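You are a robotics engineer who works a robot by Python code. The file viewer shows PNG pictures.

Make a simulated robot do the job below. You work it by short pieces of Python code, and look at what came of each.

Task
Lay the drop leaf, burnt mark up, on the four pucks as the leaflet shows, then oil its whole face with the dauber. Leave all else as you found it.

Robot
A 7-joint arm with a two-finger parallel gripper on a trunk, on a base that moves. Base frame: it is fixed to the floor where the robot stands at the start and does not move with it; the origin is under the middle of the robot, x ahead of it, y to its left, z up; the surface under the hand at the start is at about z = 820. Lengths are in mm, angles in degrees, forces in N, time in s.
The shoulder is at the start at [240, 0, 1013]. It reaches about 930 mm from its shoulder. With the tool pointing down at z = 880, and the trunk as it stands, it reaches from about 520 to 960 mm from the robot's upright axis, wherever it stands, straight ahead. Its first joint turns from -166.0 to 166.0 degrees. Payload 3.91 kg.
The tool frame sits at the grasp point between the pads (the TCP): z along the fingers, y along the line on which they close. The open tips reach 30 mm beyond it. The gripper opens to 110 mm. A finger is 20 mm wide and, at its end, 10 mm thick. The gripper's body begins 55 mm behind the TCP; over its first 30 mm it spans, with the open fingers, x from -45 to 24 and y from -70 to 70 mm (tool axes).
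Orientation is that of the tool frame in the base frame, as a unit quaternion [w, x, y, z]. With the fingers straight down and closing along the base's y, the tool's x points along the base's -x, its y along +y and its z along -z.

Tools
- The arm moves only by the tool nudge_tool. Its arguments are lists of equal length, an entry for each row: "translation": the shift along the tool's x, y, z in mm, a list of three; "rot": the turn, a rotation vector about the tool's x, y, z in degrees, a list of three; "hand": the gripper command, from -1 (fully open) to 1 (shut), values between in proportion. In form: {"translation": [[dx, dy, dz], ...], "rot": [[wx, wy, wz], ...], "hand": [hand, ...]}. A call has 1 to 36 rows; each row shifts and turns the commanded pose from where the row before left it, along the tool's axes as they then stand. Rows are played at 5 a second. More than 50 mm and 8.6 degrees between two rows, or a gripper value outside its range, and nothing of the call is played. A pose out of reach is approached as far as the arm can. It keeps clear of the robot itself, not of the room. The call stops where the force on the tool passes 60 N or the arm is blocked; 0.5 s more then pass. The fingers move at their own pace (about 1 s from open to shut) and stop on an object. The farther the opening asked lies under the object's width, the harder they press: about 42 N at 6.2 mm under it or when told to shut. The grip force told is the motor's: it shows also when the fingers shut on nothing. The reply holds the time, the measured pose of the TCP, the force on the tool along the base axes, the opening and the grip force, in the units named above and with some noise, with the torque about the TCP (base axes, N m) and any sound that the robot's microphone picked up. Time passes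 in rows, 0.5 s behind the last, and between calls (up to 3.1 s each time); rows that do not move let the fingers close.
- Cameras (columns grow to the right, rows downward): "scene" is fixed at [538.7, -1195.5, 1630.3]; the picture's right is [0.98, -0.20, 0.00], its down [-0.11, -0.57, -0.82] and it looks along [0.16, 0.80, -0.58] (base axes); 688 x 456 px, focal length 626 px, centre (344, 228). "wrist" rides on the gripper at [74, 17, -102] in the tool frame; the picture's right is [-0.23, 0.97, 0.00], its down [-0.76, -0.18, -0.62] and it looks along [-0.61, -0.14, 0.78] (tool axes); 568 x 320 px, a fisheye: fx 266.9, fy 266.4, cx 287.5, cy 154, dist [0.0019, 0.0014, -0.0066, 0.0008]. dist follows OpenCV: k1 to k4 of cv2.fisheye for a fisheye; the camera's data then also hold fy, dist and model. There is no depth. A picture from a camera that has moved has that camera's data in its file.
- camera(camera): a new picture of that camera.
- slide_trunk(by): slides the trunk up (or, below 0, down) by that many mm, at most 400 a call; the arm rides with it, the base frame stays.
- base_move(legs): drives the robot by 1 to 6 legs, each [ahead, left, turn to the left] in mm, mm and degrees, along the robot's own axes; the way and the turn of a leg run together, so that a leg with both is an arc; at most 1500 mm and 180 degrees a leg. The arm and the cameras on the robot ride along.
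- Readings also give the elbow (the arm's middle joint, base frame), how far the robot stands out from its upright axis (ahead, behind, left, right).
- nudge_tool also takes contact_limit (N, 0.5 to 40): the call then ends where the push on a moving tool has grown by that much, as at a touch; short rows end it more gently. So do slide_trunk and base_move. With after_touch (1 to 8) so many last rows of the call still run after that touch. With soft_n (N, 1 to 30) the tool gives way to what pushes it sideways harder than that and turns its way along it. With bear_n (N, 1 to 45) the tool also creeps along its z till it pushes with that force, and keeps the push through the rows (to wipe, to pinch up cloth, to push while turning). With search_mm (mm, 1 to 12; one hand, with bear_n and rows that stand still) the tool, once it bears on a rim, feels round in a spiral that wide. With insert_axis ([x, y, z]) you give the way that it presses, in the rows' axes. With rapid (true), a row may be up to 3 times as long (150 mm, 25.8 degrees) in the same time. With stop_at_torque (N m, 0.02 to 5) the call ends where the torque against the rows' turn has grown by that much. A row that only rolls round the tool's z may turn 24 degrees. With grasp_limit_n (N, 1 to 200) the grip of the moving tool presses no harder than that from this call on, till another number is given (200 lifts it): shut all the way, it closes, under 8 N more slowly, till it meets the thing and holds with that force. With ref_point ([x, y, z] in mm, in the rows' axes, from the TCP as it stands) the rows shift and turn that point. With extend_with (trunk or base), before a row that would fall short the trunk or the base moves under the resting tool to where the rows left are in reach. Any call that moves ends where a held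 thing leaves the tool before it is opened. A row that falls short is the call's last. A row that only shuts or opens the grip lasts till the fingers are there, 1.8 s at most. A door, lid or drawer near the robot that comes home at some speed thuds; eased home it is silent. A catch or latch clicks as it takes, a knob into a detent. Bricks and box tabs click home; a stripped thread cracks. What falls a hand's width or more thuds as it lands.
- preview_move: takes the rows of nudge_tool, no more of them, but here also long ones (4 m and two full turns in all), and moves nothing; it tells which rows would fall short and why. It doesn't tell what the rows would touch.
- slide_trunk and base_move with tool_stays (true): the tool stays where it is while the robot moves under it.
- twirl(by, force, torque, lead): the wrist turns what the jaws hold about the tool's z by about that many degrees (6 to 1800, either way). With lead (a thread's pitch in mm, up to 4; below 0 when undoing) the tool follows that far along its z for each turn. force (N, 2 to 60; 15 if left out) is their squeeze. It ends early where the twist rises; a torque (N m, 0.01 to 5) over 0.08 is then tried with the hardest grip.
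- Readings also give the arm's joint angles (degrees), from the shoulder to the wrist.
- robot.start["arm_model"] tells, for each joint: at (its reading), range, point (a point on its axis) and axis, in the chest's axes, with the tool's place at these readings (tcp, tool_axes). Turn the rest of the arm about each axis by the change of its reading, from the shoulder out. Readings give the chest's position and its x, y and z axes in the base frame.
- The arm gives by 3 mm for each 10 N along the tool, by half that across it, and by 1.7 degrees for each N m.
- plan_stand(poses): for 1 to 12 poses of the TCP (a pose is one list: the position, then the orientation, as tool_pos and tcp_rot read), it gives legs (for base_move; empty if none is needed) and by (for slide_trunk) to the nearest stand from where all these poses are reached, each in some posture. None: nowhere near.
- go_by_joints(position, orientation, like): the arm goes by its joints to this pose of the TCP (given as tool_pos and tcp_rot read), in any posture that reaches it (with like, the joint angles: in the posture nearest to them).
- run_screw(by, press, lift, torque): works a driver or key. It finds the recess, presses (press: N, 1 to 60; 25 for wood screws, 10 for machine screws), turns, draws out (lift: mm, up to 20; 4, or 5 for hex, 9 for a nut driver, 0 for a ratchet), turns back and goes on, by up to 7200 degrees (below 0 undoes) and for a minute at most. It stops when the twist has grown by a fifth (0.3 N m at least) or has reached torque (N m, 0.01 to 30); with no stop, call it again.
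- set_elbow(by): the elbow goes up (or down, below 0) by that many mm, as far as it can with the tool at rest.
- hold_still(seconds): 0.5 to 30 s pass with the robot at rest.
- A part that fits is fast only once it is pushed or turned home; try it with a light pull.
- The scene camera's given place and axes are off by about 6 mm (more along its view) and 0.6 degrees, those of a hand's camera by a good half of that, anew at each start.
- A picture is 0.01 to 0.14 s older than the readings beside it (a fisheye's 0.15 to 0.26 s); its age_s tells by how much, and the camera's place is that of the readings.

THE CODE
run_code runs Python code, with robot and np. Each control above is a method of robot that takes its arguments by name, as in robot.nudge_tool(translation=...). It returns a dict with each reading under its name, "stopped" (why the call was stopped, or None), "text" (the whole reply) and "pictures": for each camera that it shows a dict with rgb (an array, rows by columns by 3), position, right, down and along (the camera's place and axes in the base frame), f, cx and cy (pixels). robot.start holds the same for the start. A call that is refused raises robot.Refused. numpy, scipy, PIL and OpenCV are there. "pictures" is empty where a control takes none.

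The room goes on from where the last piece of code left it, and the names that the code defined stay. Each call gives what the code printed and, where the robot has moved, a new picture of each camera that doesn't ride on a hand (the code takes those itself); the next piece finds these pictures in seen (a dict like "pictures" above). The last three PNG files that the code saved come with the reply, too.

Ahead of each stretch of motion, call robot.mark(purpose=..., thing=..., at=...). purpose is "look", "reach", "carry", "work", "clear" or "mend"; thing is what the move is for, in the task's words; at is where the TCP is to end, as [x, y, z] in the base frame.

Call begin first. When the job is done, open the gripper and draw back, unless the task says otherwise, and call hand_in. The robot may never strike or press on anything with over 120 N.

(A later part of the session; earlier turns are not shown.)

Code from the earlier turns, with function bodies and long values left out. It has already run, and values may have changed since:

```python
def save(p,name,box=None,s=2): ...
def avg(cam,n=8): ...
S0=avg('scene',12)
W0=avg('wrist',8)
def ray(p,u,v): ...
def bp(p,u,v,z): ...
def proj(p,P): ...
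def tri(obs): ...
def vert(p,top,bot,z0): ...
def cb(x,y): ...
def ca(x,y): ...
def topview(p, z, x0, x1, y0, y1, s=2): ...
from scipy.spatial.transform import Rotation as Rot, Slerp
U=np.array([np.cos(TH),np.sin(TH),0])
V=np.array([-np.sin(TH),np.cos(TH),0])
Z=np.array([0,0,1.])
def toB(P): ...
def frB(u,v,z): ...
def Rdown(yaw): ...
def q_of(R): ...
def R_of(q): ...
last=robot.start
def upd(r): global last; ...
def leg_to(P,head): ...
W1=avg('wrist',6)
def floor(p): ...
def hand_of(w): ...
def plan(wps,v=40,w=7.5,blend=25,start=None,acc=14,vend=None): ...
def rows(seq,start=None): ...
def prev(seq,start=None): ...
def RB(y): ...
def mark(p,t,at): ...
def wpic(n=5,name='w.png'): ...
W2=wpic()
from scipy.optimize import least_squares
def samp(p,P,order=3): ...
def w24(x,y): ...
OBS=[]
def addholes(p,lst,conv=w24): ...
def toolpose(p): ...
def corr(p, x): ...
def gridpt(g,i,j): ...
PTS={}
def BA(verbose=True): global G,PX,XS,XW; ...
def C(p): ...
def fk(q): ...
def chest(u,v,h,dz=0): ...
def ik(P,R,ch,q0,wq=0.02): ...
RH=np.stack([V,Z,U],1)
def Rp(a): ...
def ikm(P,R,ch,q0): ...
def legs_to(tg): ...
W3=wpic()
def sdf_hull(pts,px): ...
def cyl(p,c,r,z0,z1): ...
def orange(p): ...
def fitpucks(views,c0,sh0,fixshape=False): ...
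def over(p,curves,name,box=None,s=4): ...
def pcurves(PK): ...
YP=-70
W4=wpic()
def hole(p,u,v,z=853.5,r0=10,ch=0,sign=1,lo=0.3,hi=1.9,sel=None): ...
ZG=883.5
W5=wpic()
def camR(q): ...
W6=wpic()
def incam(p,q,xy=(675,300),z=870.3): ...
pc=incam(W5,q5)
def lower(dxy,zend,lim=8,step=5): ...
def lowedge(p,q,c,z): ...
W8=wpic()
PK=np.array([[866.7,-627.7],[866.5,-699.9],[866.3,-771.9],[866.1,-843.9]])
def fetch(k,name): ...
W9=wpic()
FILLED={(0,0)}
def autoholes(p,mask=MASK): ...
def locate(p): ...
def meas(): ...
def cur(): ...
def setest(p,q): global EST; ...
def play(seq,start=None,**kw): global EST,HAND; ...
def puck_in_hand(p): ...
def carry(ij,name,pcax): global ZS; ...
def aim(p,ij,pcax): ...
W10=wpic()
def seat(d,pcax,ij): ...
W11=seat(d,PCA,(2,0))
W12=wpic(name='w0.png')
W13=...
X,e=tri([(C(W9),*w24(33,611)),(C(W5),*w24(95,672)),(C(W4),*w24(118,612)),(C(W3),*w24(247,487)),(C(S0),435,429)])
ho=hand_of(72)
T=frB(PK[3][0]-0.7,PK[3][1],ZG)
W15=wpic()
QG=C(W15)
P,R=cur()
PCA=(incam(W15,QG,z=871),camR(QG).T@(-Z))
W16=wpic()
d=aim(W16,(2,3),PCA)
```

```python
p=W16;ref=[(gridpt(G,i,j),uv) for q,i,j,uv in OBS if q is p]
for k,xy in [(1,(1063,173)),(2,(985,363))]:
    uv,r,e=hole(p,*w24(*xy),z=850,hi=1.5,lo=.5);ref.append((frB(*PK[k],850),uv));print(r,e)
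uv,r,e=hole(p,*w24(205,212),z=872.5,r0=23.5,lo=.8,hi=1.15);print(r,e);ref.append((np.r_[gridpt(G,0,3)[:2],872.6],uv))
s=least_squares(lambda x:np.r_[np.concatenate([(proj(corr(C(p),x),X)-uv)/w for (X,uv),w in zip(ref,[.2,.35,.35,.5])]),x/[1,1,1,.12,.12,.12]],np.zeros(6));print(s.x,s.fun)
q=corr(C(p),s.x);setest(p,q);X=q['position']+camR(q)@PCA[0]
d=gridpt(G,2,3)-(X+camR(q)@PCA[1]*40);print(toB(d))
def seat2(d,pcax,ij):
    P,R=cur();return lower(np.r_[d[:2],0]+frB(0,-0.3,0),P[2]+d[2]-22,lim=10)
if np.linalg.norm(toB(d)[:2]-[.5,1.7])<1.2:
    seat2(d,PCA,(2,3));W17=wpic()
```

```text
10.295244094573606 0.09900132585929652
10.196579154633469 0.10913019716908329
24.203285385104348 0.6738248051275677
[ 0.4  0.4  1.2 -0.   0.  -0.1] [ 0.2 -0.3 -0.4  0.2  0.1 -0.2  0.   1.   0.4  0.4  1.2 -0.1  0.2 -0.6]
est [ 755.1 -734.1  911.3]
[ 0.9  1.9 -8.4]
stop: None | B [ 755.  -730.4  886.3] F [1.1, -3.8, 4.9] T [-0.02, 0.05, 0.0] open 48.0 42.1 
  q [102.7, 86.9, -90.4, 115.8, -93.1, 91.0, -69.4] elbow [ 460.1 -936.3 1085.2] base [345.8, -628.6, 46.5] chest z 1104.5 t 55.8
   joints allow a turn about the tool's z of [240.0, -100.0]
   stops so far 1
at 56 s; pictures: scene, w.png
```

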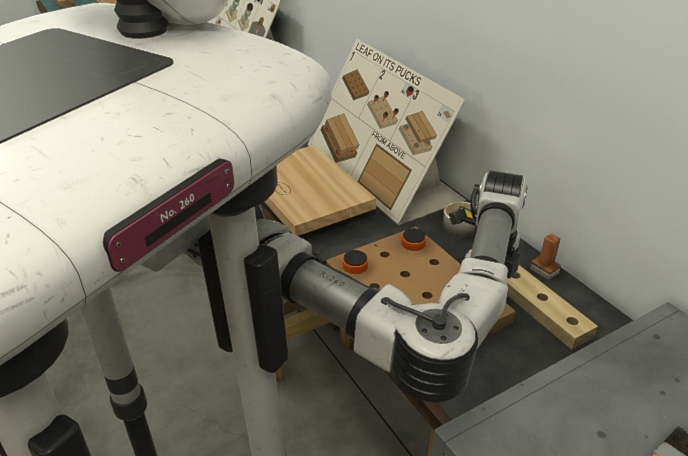

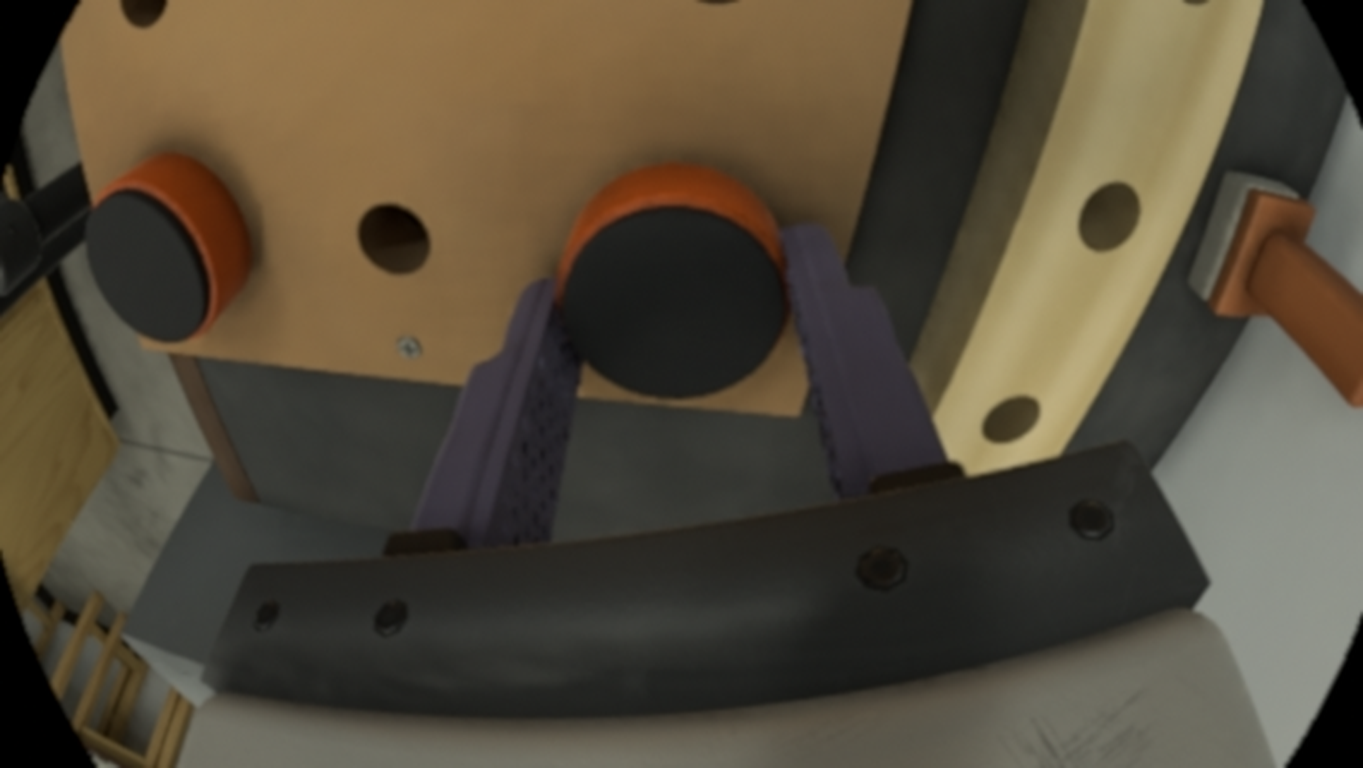

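```python
FILLED.add((2,3))
PTS['plFL']+=[(W6,w24(544,41)),(W8,w24(509,58)),(W10,w24(138,69)),(W11,w24(71,100))]
PTS['plBL']+=[(W6,w24(1223,192)),(W8,w24(1280,231)),(W10,w24(856,81)),(W11,w24(887,113))]
PTS['plBR']+=[(W9,w24(427,459)),(W12,w24(393,260)),(W13,w24(1118,395)),(W17,w24(799,416))]
PTS['plFLbot']=[(W2,w24(715,186)),(W6,w24(567,27)),(W8,w24(545,38)),(W10,w24(160,57))]
PTS['plBRbot']=[(W12,w24(433,205)),(S0,cb(498,826))]
PTS['plBLbot']=[(W2,w24(1043,137)),(W10,w24(834,62)),(W11,w24(855,80))]
BA()
def intool(p,xy,axis,val):
    q=C(p);P,R=toolpose(p);o=R.T@(q['position']-P);d=R.T@ray(q,*w24(*xy));return o+d*(val-o[axis])/d[axis]
print('R finger',[intool(W4,xy,0,10) for xy in [(849,218),(885,212),(925,268),(955,273),(1050,438)]])
print('L finger',[intool(W4,xy,0,10) for xy in [(501,289),(472,297),(436,368),(414,380),(342,535),(385,545)]])
print('body',[intool(W4,xy,2,-55) for xy in [(250,565),(1130,440)]],[intool(W4,xy,0,24) for xy in [(250,565),(1130,440),(203,682),(1210,582)]])
print('carrier',[intool(W3,xy,0,12) for xy in [(1095,432),(1160,413),(1195,465),(1222,545)]])
for z in (820,824):
    print(z,'edge',[toB(bp(C(p),*w24(*xy),z))[:2] for p,xy in [(W6,(487,20)),(W6,(488,250)),(W13,(485,100)),(W2,(650,110)),(W2,(755,512)),(W1,(600,95)),(W1,(780,5)),(W0,(700,70))]])
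print('leaf thickness',vert(C(S0),ca(495,745),ca(492,672),878)[1][2],vert(C(S0),ca(1057,550),ca(1056,482),878)[1][2],vert(C(S0),ca(113,320),ca(108,250),878)[1][2])
print('plate',vert(C(S0),cb(498,826),cb(511,762),852)[1][2],vert(C(S0),(415,369.5),(415.5,358.5),852)[1][2])
S2=robot.camera(camera='scene')['pictures']['scene']
a=(np.clip(S0['rgb']/255,0,1)**0.5*255);save(a,'a.png',(225,130,395,260),7)
```

```text
grid [ 684.67 -623.93  854.08   -0.17   69.86] [0.6  0.55 2.94 0.05 0.06] 
scene [ 3.13  1.06 -8.25 -0.84  0.29  0.17] 
wrist [2.27 0.71 2.5  0.16 0.17 0.03] [0.6  1.85 2.35 0.04 0.04 0.04] rms 1.228230901494374
leafFR [ 561.1 -372.4  879.5] [0.7 0.7 3. ]
leafBR [ 758.3 -373.7  879.7] [1.  0.8 3.1]
leafFL [560.2 -91.7 879.9] [0.9 0.8 3.3]
leafBL [758.3 -92.8 880.2] [1.3 1.1 3.3]
mark [ 601.7 -232.   880.1] [0.8 0.7 3.1]
plFL [ 575.2 -474.5  852.9] [0.6 0.6 3. ]
plBL [ 795.2 -474.7  854.1] [0.7 0.6 3. ]
leaflet [ 789.6 -421.4  828. ] [0.9 0.7 3.2]
plBR [ 794.1 -773.8  853.9] [0.7 0.7 3. ]
plFR [ 575.2 -772.9  853.4] [0.7 0.9 3. ]
plFLbot [ 580.  -471.3  845.2] [0.7 0.6 3.1]
plBRbot [ 794.3 -772.4  824.5] [0.7 0.8 3.1]
plBLbot [ 795.1 -474.6  825.9] [1.1 0.7 3.9]
R finger [array([10. , 37.9, 20.6]), array([10. , 45.7, 20.6]), array([10. , 46.7, -3.6]), array([10. , 51.3, -6.8]), array([ 10. ,  50.8, -47.7])]
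L finger [array([ 10. , -39.2,  21.1]), array([ 10. , -46.6,  20.7]), array([ 10. , -46.8,  -5.4]), array([ 10. , -51.1,  -7.9]), array([ 10. , -51.3, -46.1]), array([ 10. , -41.4, -48.8])]
body [array([ 14.4, -64.4, -55. ]), array([ 14.9,  57.9, -55. ])] [array([ 24. , -50.2, -62.5]), array([ 24. ,  51.3, -62.2]), array([ 24. , -49.6, -80. ]), array([ 24. ,  51.3, -79.4])]
carrier [array([ 12. ,  56.7, -49.9]), array([ 12. ,  67.6, -49.5]), array([ 12. ,  67.6, -59.1]), array([ 12. ,  64.8, -70.9])]
820 edge [array([ 550.2, -474.9]), array([ 549.5, -556.6]), array([ 549.6, -708.6]), array([ 550.1, -419.7]), array([ 550.4, -790.9]), array([ 549.1, -296.4]), array([ 545.9, -180. ]), array([ 549.8, -111.8])]
824 edge [array([ 551.4, -474.3]), array([ 550.7, -554.4]), array([ 550.8, -707.5]), array([ 550.6, -418.8]), array([ 550.9, -785.9]), array([ 548.4, -295.5]), array([ 545.3, -180.3]), array([ 549.1, -111.5])]
leaf thickness 851.2284175668811 852.3505709042744 850.4926388214097
plate 825.5495485413699 825.3009383110466
at 56 s; pictures: a.png
```

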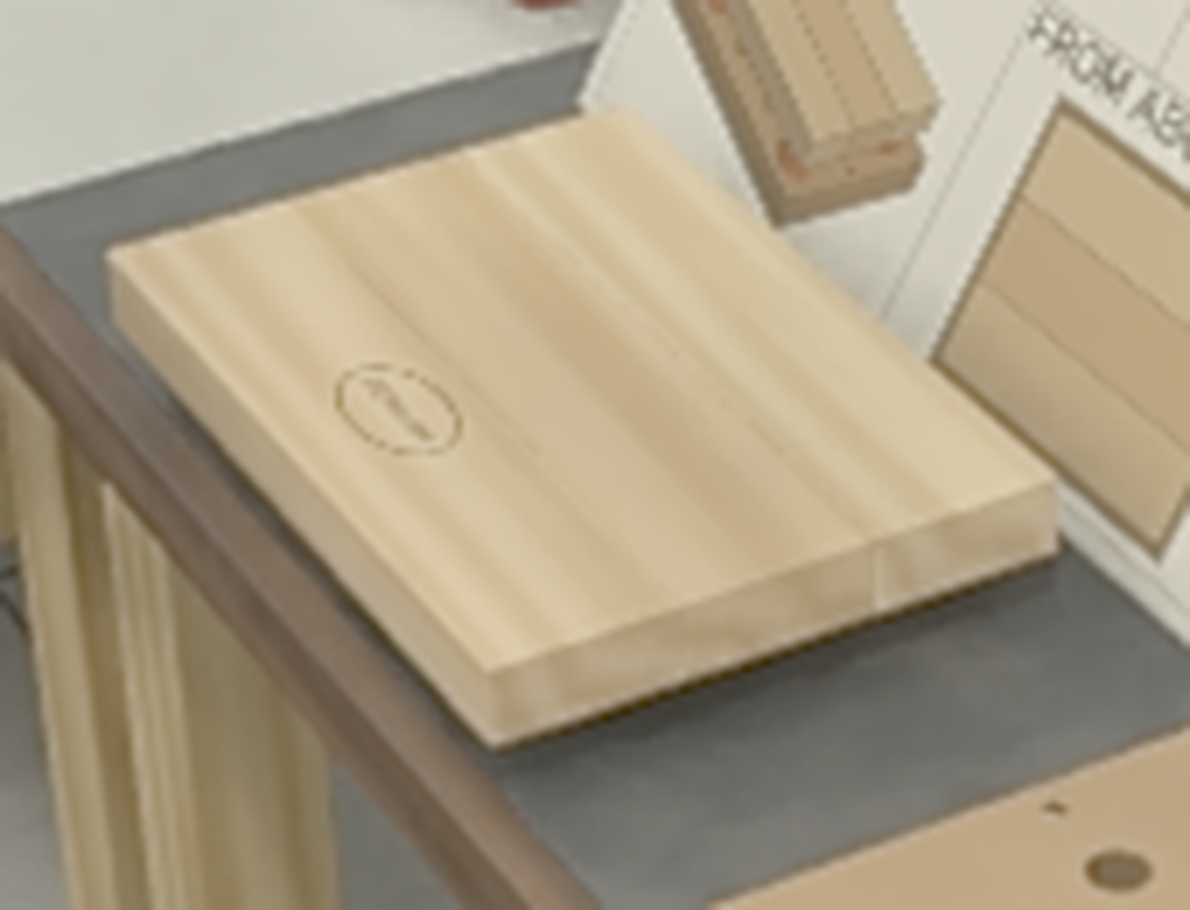

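```python
del PTS['plFLbot'];PTS['plFL']=PTS['plFL'][:4];PTS['plBL']=PTS['plBL'][:4];PTS['plBR']=PTS['plBR'][:2]
BA()
RH2=np.stack([-V,-Z,U],1)
def chest_now(): return np.array(last['chest position'],float),np.array(last['chest axes']).T
qn=np.array(last['joint angles']);P,R=cur()
qa=ik(P+[0,0,70],R,chest_now(),qn)[0];print(qa)
for B in [(-90,-840,40,92),(-70,-820,50,92),(-110,-850,50,92)]:
  for RR,q7 in [(RH,-140),(RH2,40)]:
    ch=chest(*B);q=np.array([20,80,-110,80,-10,-95,q7],float);print(B,q7);qs=[]
    for n,p in [('pre',(500,-232,866)),('pick',(585,-232,866)),('mid',(600,-450,915)),('place',(610,-625,886)),('back',(535,-625,886))]:
        q,e,pts,m=ikm(frB(*p),RR,ch,q);print(' ',n,q,round(e,1),pts[3],round(m));qs.append(q)
    print([toB(ch[0]+ch[1]@fk(qa+(qs[0]-qa)*t)[0]).round() for t in np.linspace(0,1,9)])
```

```text
grid [ 684.63 -624.03  854.15   -0.16   69.85] [0.59 0.55 2.95 0.05 0.06] 
scene [ 3.02  0.96 -7.74 -0.85  0.29  0.15] 
wrist [2.29 0.76 2.5  0.17 0.16 0.02] [0.6  1.86 2.35 0.04 0.04 0.04] rms 1.031035964145401
leafFR [ 561.1 -372.5  879.4] [0.7 0.7 3. ]
leafBR [ 758.3 -373.8  879.6] [1.  0.8 3.1]
leafFL [560.2 -91.8 879.5] [0.9 0.8 3.3]
leafBL [758.4 -92.9 879.9] [1.3 1.1 3.3]
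mark [ 601.7 -232.1  879.9] [0.8 0.7 3.1]
plFL [ 575.8 -475.2  850.9] [0.7 0.7 3. ]
plBL [ 795.1 -474.8  853.1] [0.8 0.7 3.1]
leaflet [ 789.5 -421.5  827.8] [0.9 0.7 3.2]
plBR [ 794.9 -773.4  852. ] [1.  1.  3.1]
plFR [ 575.2 -773.   853.5] [0.7 0.9 3. ]
plBRbot [ 794.2 -772.5  824.7] [0.7 0.8 3.1]
plBLbot [ 794.6 -474.5  826.8] [1.1 0.7 3.8]
[102.2  91.6 -83.  114.9 -85.5  95.7 -69.7]
(-90, -840, 40, 92) -140
  pre [  19.8   79.8 -116.1   92.4    0.2 -114.9 -152. ] 0.0 [ 414.5 -533.5 1026.1] 0
  pick [  17.3   89.7 -127.6   83.1   13.6 -101.3 -141.8] 0.0 [ 416.7 -519.9 1081.7] 14
  mid [  51.9   98.2 -127.4  119.2   -0.9 -104.8 -142.1] 0.0 [ 452.8 -731.2 1134.9] 10
  place [  87.2   88.8 -128.8  127.1  -28.1  -87.7 -150.8] 0.0 [ 359.7 -929.6 1075.6] 18
  back [  90.8   85.7 -133.8  137.6  -35.   -96.3 -155.6] 0.0 [ 340.7 -945.2 1053.7] 9
[array([ 538., -721.,  953.]), array([ 554., -558.,  942.]), array([ 554., -416.,  964.]), array([ 556., -307.,  994.]), array([ 568., -233., 1008.]), array([ 582., -190.,  991.]), array([ 582., -178.,  948.]), array([ 556., -194.,  899.]), array([ 500., -232.,  866.])]
(-90, -840, 40, 92) 40
  pre [ 25.8  41.4 -79.8  92.4 -50.1 -97.9  -8.6] 0.0 [ 322.2 -591.5  839. ] 17
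  pick [ 27.   45.7 -76.   83.1 -45.6 -88.3  -5. ] 0.0 [ 344.5 -591.7  859.7] 27
  mid [  73.4   49.5 -100.4  119.2  -39.3  -85.5  -11.4] 0.0 [ 339.8 -804.   866.6] 28
  place [ 105.    61.8 -117.1  127.1  -39.1  -69.7    2.1] 0.0 [ 254.4 -951.9  920.5] 20
  back [ 111.7   61.9 -127.5  137.5  -45.8  -75.9    0.8] 0.0 [ 218.4 -967.5  916.4] 9
[array([ 538., -721.,  953.]), array([ 572., -564.,  954.]), array([ 582., -425.,  993.]), array([ 583., -324., 1046.]), array([ 588., -262., 1085.]), array([ 596., -230., 1087.]), array([ 595., -215., 1044.]), array([ 567., -215.,  963.]), array([ 500., -232.,  866.])]
(-70, -820, 50, 92) -140
  pre [  38.4   78.9 -117.   100.9   -4.9 -116.2 -153.5] 0.0 [ 422.3 -533.5 1019.9] -1
  pick [  41.1   81.1 -117.2   91.4   -3.9 -103.5 -152.6] 0.0 [ 429.5 -548.9 1033.1] 12
  mid [  76.2   90.1 -122.2  122.7  -13.7  -99.7 -152.9] 0.0 [ 421.7 -767.  1087. ] 15
  place [ 106.7   88.1 -128.1  126.4  -32.7  -78.8 -150.9] 0.0 [ 306.1 -919.3 1071.4] 19
  back [ 112.1   86.3 -133.8  137.2  -39.5  -85.6 -155. ] 0.0 [ 275.5 -938.8 1057.4] 10
[array([ 527., -594.,  953.]), array([ 518., -446.,  940.]), array([ 501., -320.,  961.]), array([ 497., -228.,  992.]), array([ 512., -169., 1008.]), array([ 535., -143.,  994.]), array([ 549., -147.,  952.]), array([ 540., -180.,  902.]), array([ 500., -232.,  866.])]
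(-70, -820, 50, 92) 40
  pre [ 48.   40.7 -88.  100.9 -50.  -97.5  -9.6] 0.0 [ 319.7 -591.1  832.7] 17
  pick [ 48.2  45.1 -83.1  91.4 -44.8 -88.   -5.9] 0.0 [ 342.4 -591.4  854. ] 27
  mid [  92.5   53.8 -104.9  122.6  -36.9  -82.3   -8.3] 0.0 [ 318.7 -802.1  884.9] 24
  place [ 121.4   65.6 -117.8  126.4  -38.8  -63.1    6.2] 0.0 [ 217.5 -929.1  941.6] 21
  back [ 130.1   65.6 -127.5  137.2  -45.3  -67.2    4.6] 0.0 [ 168.  -944.1  936.9] 10
[array([ 527., -594.,  953.]), array([ 534., -453.,  946.]), array([ 528., -332.,  976.]), array([ 525., -248., 1023.]), array([ 534., -202., 1060.]), array([ 551., -185., 1065.]), array([ 563., -187., 1028.]), array([ 550., -203.,  955.]), array([ 500., -232.,  866.])]
(-110, -850, 50, 92) -140
  pre [  35.1   80.6 -116.7   91.3   -1.5 -108.9 -152.3] 0.0 [ 378.  -543.2 1030.4] 6
  pick [  36.4   81.6 -116.9   80.    -1.2  -95.9 -152. ] 0.0 [ 382.  -551.  1036.4] 19
  mid [  69.4   93.4 -122.8  113.9   -7.6  -95.6 -148.6] 0.0 [ 395.5 -756.1 1107.5] 19
  place [  96.7   91.3 -127.7  119.7  -26.1  -80.2 -146.6] 0.0 [ 312.8 -908.  1091.5] 19
  back [ 103.4   87.1 -130.   131.3  -32.7  -86.9 -153.3] 0.0 [ 281.1 -936.  1063.9] 16
[array([ 487., -624.,  953.]), array([ 483., -478.,  941.]), array([ 473., -352.,  959.]), array([ 476., -257.,  987.]), array([ 496., -194., 1000.]), array([ 524., -162.,  985.]), array([ 542., -160.,  946.]), array([ 536., -187.,  900.]), array([ 500., -232.,  866.])]
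(-110, -850, 50, 92) 40
  pre [ 42.4  50.5 -88.6  91.3 -39.7 -97.8  -1.9] 0.0 [ 316.8 -592.7  876.7] 17
  pick [ 42.   54.4 -84.9  80.  -36.  -86.9   1.8] 0.0 [ 332.2 -588.9  897.8] 28
  mid [  83.3   59.3 -101.3  113.8  -32.1  -82.8   -3. ] 0.0 [ 320.2 -803.7  915.1] 32
  place [ 111.2   67.2 -113.9  119.7  -35.2  -65.8    8.4] 0.0 [ 231.3 -935.   952.5] 27
  back [ 117.9   67.3 -122.1  131.3  -40.2  -72.4    6.9] 0.0 [ 195.3 -954.5  949. ] 16
[array([ 487., -624.,  953.]), array([ 498., -482.,  950.]), array([ 498., -359.,  982.]), array([ 502., -271., 1028.]), array([ 519., -219., 1062.]), array([ 542., -195., 1063.]), array([ 557., -191., 1024.]), array([ 547., -204.,  951.]), array([ 500., -232.,  866.])]
at 56 s; pictures: none, as the robot has not moved
```

```python
import inspect
P,R=cur();ho=hand_of(72)
mark('clear','fourth puck',P+[0,0,75])
play([(P,R,ho)]+plan([(P+[0,0,40],None,ho),(P+frB(-25,0,85),None,hand_of(42))],acc=12))
mark('reach','drop leaf',frB(584,-232,866))
lg=legs_to([(-125,-865,45)]);print(lg)
upd(robot.base_move(legs=lg))
W18=wpic()
ch=chest_now();qa=np.array(last['joint angles'])
PRE=frB(485,-232,880)
q,e,pts,m=ikm(PRE,RH2,ch,np.array([40,55,-90,88,-35,-98,0.]));print(q,e,pts[3],m)
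for t in np.linspace(0,1,17):
    p,r,pts=fk(qa+(q-qa)*t);W=lambda x:toB(ch[0]+ch[1]@x).round()
    print(W(p),W(p+r@[0,34,30]),W(p+r@[0,-34,30]),'cam',W(p+r@[90,17,-102]),'el',W(pts[3]))
QPRE=q
```

```text
stop: None | B [ 729.9 -729.8  967.6] F [0.0, -0.1, 0.0] T [-0.01, 0.01, 0.01] open 42.0 0.1 
  q [105.5, 92.8, -80.9, 119.6, -83.1, 96.4, -68.0] elbow [ 439.6 -940.4 1128.8] base [345.8, -628.6, 46.5] chest z 1104.3 t 58.3
   joints allow a turn about the tool's z of [240.0, -100.0]
   stops so far 1
[[-290.75829268973877, 16.391266783147664, 17.799999999999997]]
stop: None | B [ 463.3 -700.6  968.7] F [-0.4, -0.6, 0.2] T [-0.03, 0.0, -0.02] open 42.0 0.1 
  q [105.5, 92.8, -81.0, 119.5, -83.0, 96.4, -68.0] elbow [ 256.  -990.  1127.3] base [170.2, -855.4, 64.1] chest z 1106.4 t 60.6
   stops so far 1
[ 29.8  46.2 -78.7  88.  -45.2 -95.9  -6.7] 0.0015532964847519487 [ 292.6 -592.9  862.6] 19.058608437750507
[ 464. -700.  969.] [ 491. -680.  939.] [ 437. -721.  939.] cam [ 423. -619. 1071.] el [ 254. -992. 1130.]
[ 482. -624.  967.] [ 510. -597.  944.] [ 456. -636.  932.] cam [ 439. -570. 1085.] el [ 278. -974. 1111.]
[ 493. -549.  976.] [ 522. -518.  960.] [ 466. -551.  939.] cam [ 452. -525. 1104.] el [ 300. -954. 1093.]
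[ 499. -480.  994.] [ 530. -447.  985.] [ 472. -471.  959.] cam [ 463. -486. 1126.] el [ 320. -931. 1075.]
[ 503. -418. 1019.] [ 535. -385. 1016.] [ 474. -400.  989.] cam [ 475. -455. 1148.] el [ 336. -906. 1057.]
[ 507. -366. 1047.] [ 540. -335. 1048.] [ 476. -340. 1025.] cam [ 487. -431. 1166.] el [ 350. -880. 1039.]
[ 512. -323. 1074.] [ 547. -295. 1078.] [ 481. -292. 1063.] cam [ 501. -413. 1177.] el [ 361. -852. 1021.]
[ 519. -290. 1097.] [ 556. -265. 1102.] [ 489. -256. 1097.] cam [ 515. -399. 1180.] el [ 369. -824. 1004.]
[ 528. -265. 1113.] [ 568. -243. 1116.] [ 502. -230. 1124.] cam [ 528. -388. 1173.] el [ 373. -794.  986.]
[ 539. -246. 1119.] [ 581. -228. 1119.] [ 518. -213. 1140.] cam [ 539. -378. 1156.] el [ 374. -765.  969.]
[ 550. -233. 1113.] [ 593. -217. 1109.] [ 535. -202. 1143.] cam [ 544. -369. 1128.] el [ 371. -736.  953.]
[ 559. -224. 1095.] [ 601. -210. 1086.] [ 552. -197. 1131.] cam [ 542. -360. 1091.] el [ 365. -708.  937.]
[ 562. -218. 1066.] [ 603. -207. 1051.] [ 564. -196. 1106.] cam [ 531. -350. 1048.] el [ 356. -681.  921.]
[ 558. -215. 1027.] [ 597. -207. 1007.] [ 568. -199. 1068.] cam [ 509. -341. 1000.] el [ 344. -656.  905.]
[ 544. -216.  980.] [ 581. -210.  955.] [ 562. -205. 1020.] cam [ 477. -332.  952.] el [ 329. -632.  891.]
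[ 520. -222.  930.] [ 554. -218.  900.] [ 545. -216.  968.] cam [ 434. -326.  906.] el [ 312. -611.  876.]
[ 485. -232.  880.] [ 515. -232.  846.] [ 515. -232.  914.] cam [ 383. -322.  863.] el [ 293. -593.  863.]
at 61 s; pictures: scene, w.png
```

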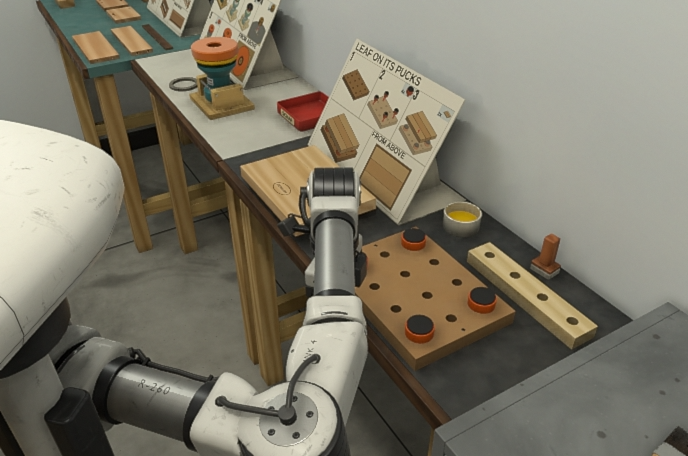

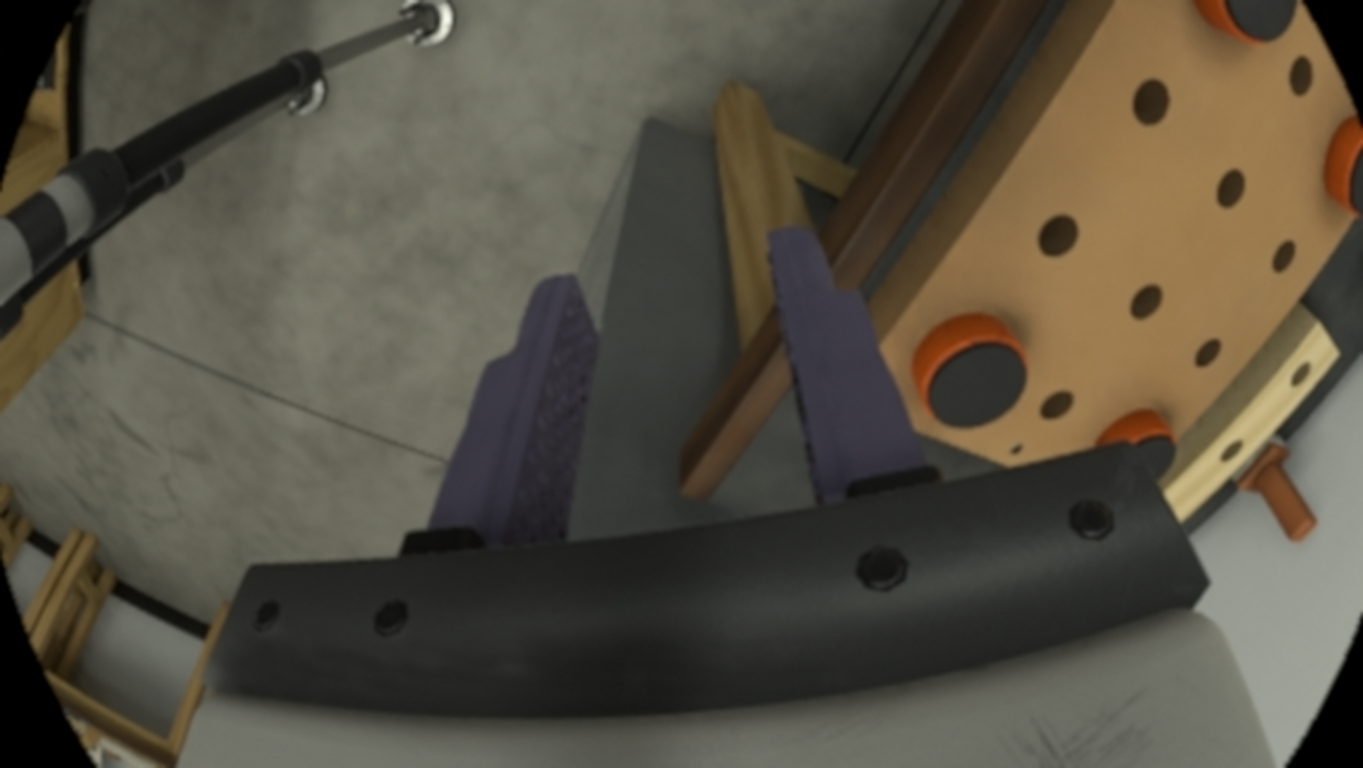

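```python
PRE=frB(475,-232,895)
q,e,pts,m=ikm(PRE,RH2,ch,np.array([32,58,-88,88,-32,-100,3.]));print(q,e,pts[3],m)
r=upd(robot.go_by_joints(position=[float(a) for a in PRE],orientation=q_of(RH2),like=[float(a) for a in q]))
print(Rot.from_matrix(RH2.T@meas()[1]).as_rotvec(degrees=True))
W19=wpic()
```

```text
[ 28.9  44.6 -75.8  90.4 -47.4 -96.2 -10.3] 0.0018581994553421289 [ 285.3 -591.1  856.2] 18.779411783387417
stop: None | B [ 476.5 -230.9  894.9] F [0.2, -0.6, -0.1] T [0.04, 0.0, 0.0] open 42.0 0.0 
  q [30.7, 53.6, -85.9, 90.2, -37.3, -102.3, -3.6] elbow [ 320.6 -591.6  893.7] base [169.9, -855.9, 64.1] chest z 1107.2 t 66.3
   stops so far 1
[0.  0.2 0. ]
at 66 s; pictures: scene, w.png
```

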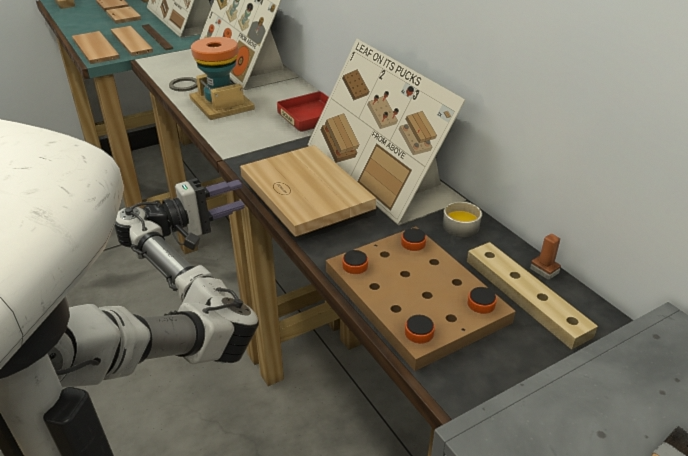

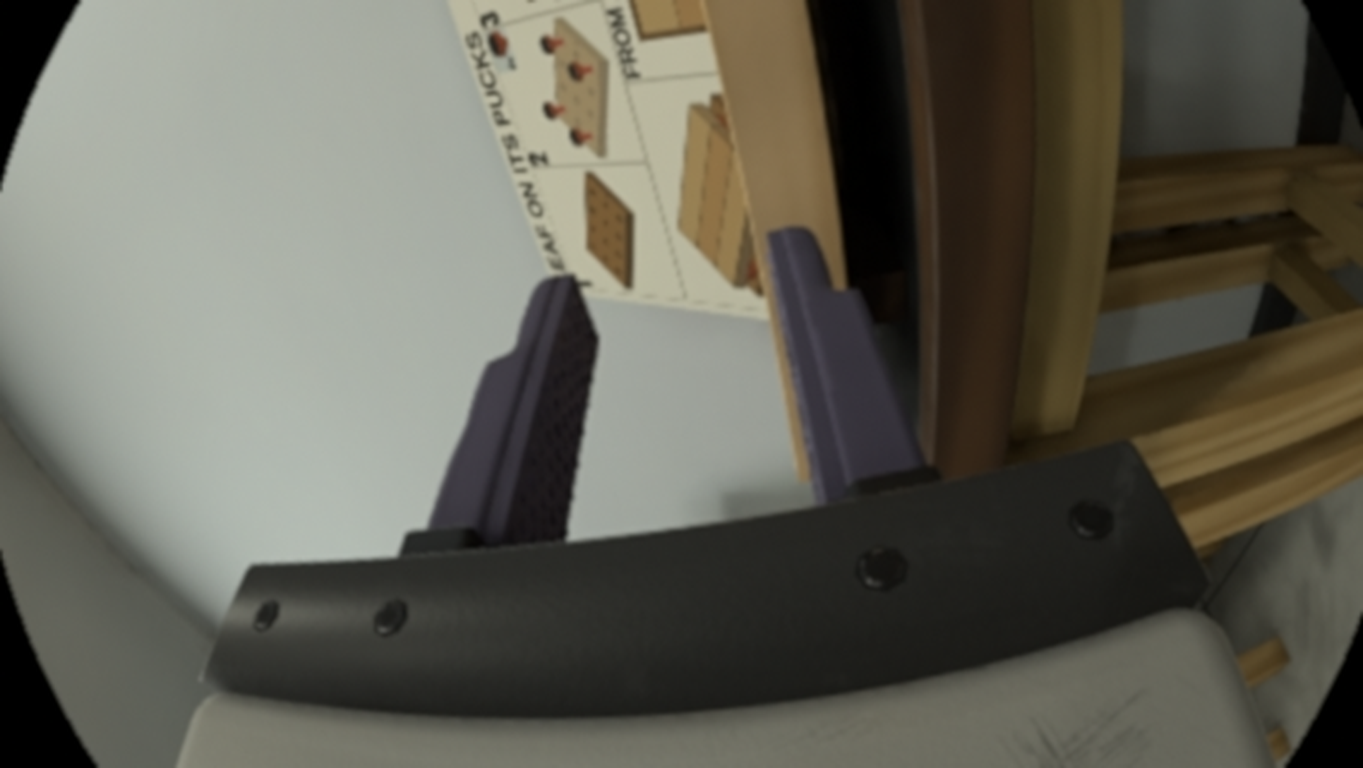

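```python
def onU(p,xy,u):
    q=C(p);o=toB(q['position']);d=toB(ray(q,*w24(*xy)));return o+d*(u-o[0])/d[0]
print(toB(C(W19)['position']))
for n,xs,u in [('top',[(702,5),(745,190),(801,480)],561),('bot',[(806,5),(832,170),(847,285)],561),('table',[(917,5),(935,250),(935,450)],551),('tabback',[(897,5),(917,250)],567)]:
    print(n,[onU(W19,x,u) for x in xs])
S3=avg('scene',6)
a=(np.clip(W19['rgb']/255,0,1)**0.45*255);save(a,'a.png',(270,0,450,220),5)
P,R=meas()
over(S3,[np.array([P+R@[x,y,z] for x,y,z in [(10,s*21,30),(10,s*31,30),(10,s*31,-50),(10,s*21,-50)]]) for s in (1,-1)],'b.png',(160,150,300,250),8)
wp=[(frB(520,-232,865),RH2,None),(frB(585,-232,865),None,None),(frB(585,-232,925),None,None),(frB(609,-625,925),None,None),(frB(609,-625,885),None,None),(frB(530,-625,885),None,None)]
prev(plan(wp,blend=1))
```

```text
[ 375.7 -303.1  875.6]
top [array([ 561. , -285.1,  876.3]), array([ 561. , -226.4,  875.8]), array([561. , -90.9, 875.1])]
bot [array([ 561. , -279.7,  847.9]), array([ 561. , -227.7,  848.1]), array([ 561. , -185.2,  847.8])]
table [array([ 551. , -277. ,  818.9]), array([ 551. , -198.9,  819.1]), array([ 551. , -105.4,  818. ])]
tabback [array([ 567. , -275.3,  819.9]), array([ 567. , -190.6,  820.6])]
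20 every row is in reach
at 66 s; pictures: scene, a.png, b.png
```

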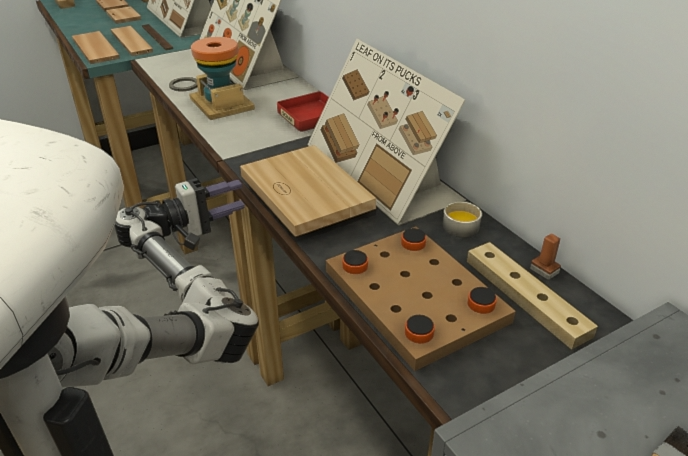

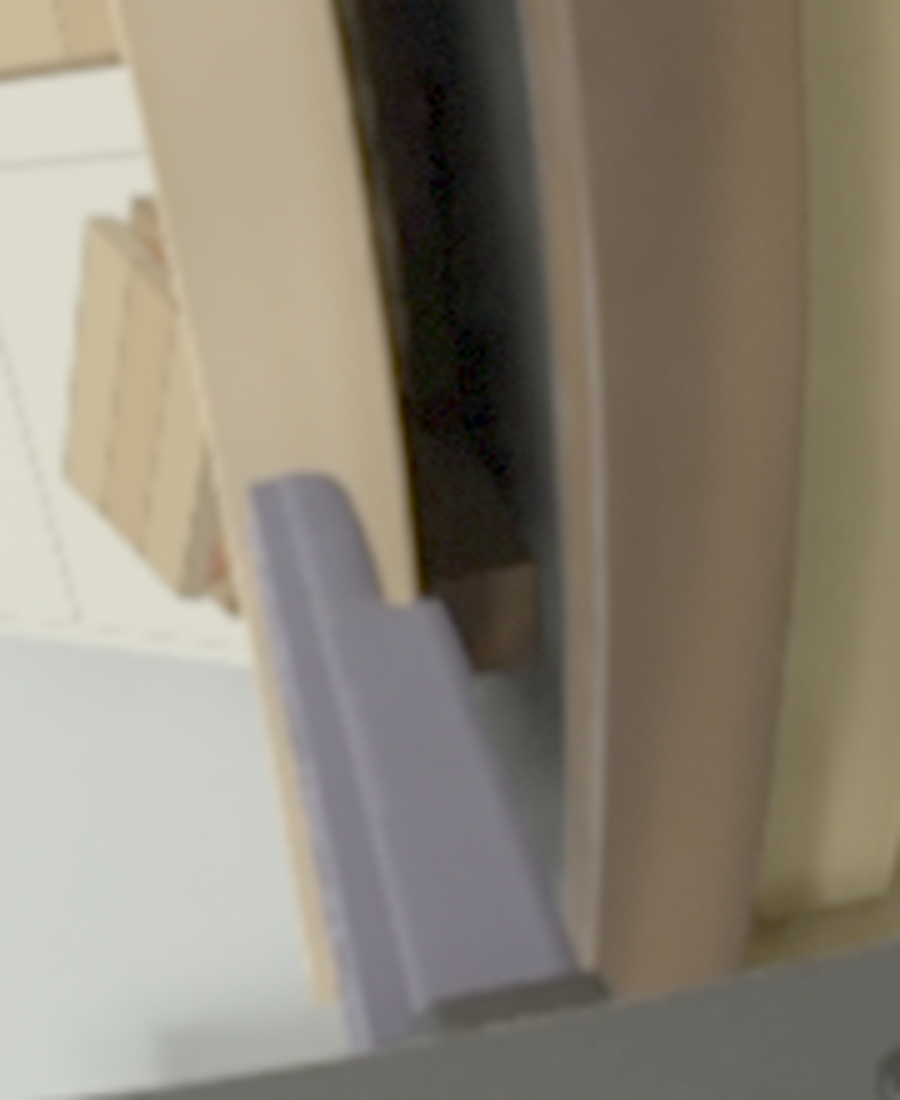

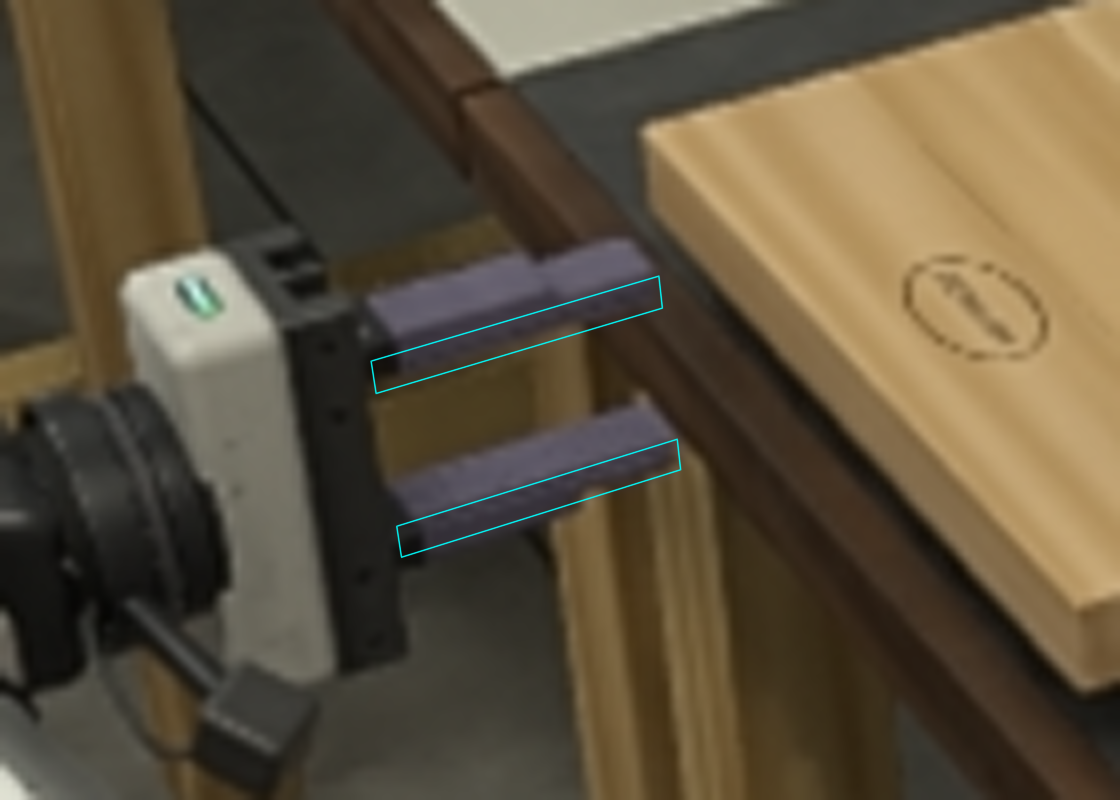

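```python
EST=(0.5*(PRE+meas()[0]),RH2,last)
GP=frB(591,-232.7,862)
seq=plan([(frB(512,-232.7,862),RH2,None),(GP,None,None)],blend=12,v=22,acc=9)
r=play(seq)
print(r['force'])
if not r['stopped'] and np.linalg.norm(r['force'])<5:
    P,R=cur();play([(P,R,1.0)])
W20=wpic()
```

```text
stop: None | B [ 589.8 -231.8  861.9] F [0.0, 0.5, 0.1] T [0.02, 0.0, 0.01] open 42.0 0.0 
  q [30.5, 56.5, -83.3, 71.8, -34.1, -85.9, 4.5] elbow [ 330.6 -586.8  908.3] base [169.9, -855.9, 64.1] chest z 1106.0 t 68.4
   joints allow a turn about the tool's z of [180.0, -220.0]
   stops so far 1
[0.0, 0.5, 0.1]
stop: None | B [ 590.2 -232.2  861.9] F [0.2, -0.5, -0.4] T [-0.03, 0.0, 0.02] open 28.1 42.2 
  q [30.6, 56.5, -83.3, 71.9, -34.1, -85.9, 4.5] elbow [ 328.7 -586.2  909.1] base [169.9, -855.9, 64.1] chest z 1106.0 t 69.3
   mean force [-0.11, -0.19, -0.27]
   joints allow a turn about the tool's z of [180.0, -220.0]
   stops so far 1
at 69 s; pictures: scene, w.png
```

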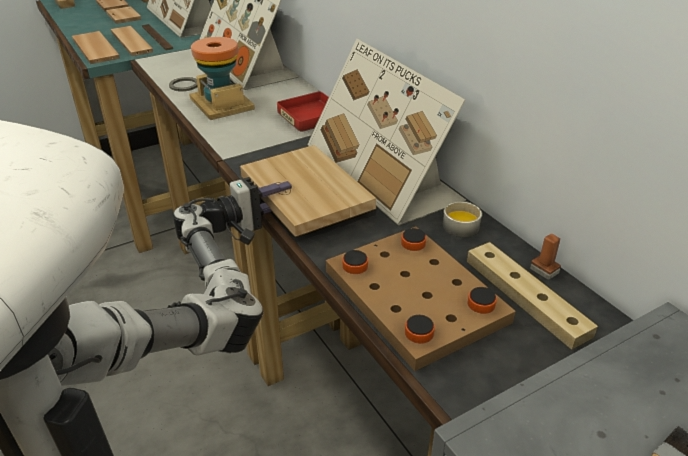

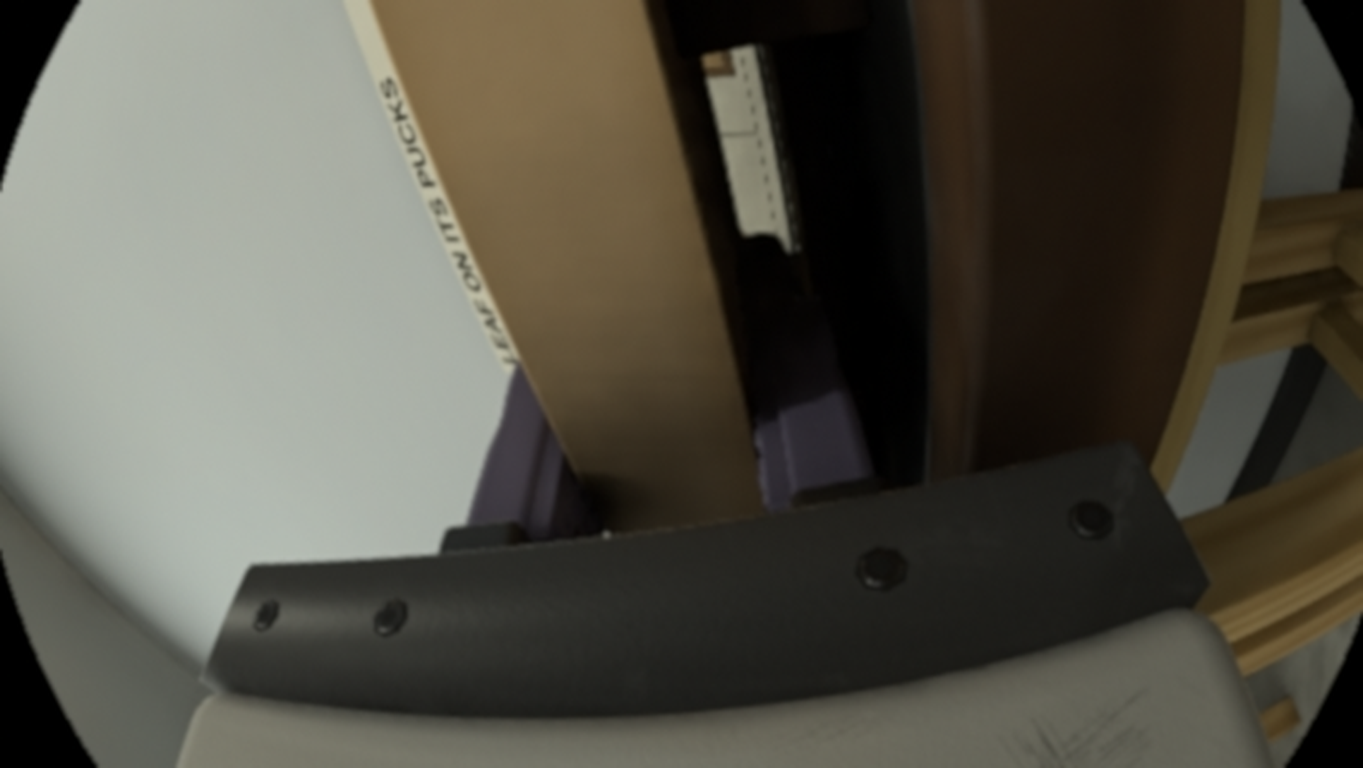

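```python
S4=avg('scene',8)
Pg,Rg=cur()
TL=Pg+frB(25.5,-391.8,21)
mark('carry','drop leaf',TL)
r=play(plan([(Pg+frB(0,0,35),None,None),(Pg+frB(0,-35,65),None,None)],v=18,acc=6,blend=15))
print(Rot.from_matrix(Rg.T@meas()[1]).as_rotvec(degrees=True))
W21=wpic();S5=avg('scene',8);save(S5,'a.png',(190,100,460,300),5)
```

```text
stop: None | B [ 590.8 -267.6  925.7] F [0.8, -0.3, -6.3] T [-0.15, 0.45, -0.01] open 28.1 41.6 
  q [38.9, 58.6, -82.9, 86.0, -31.4, -89.1, -4.0] elbow [ 348.8 -628.2  922.6] base [169.9, -855.9, 64.1] chest z 1106.2 t 71.0
   joints allow a turn about the tool's z of [190.0, -220.0]
   stops so far 1
[-0.4 -0.1 -0.1]
at 71 s; pictures: scene, w.png, a.png
```

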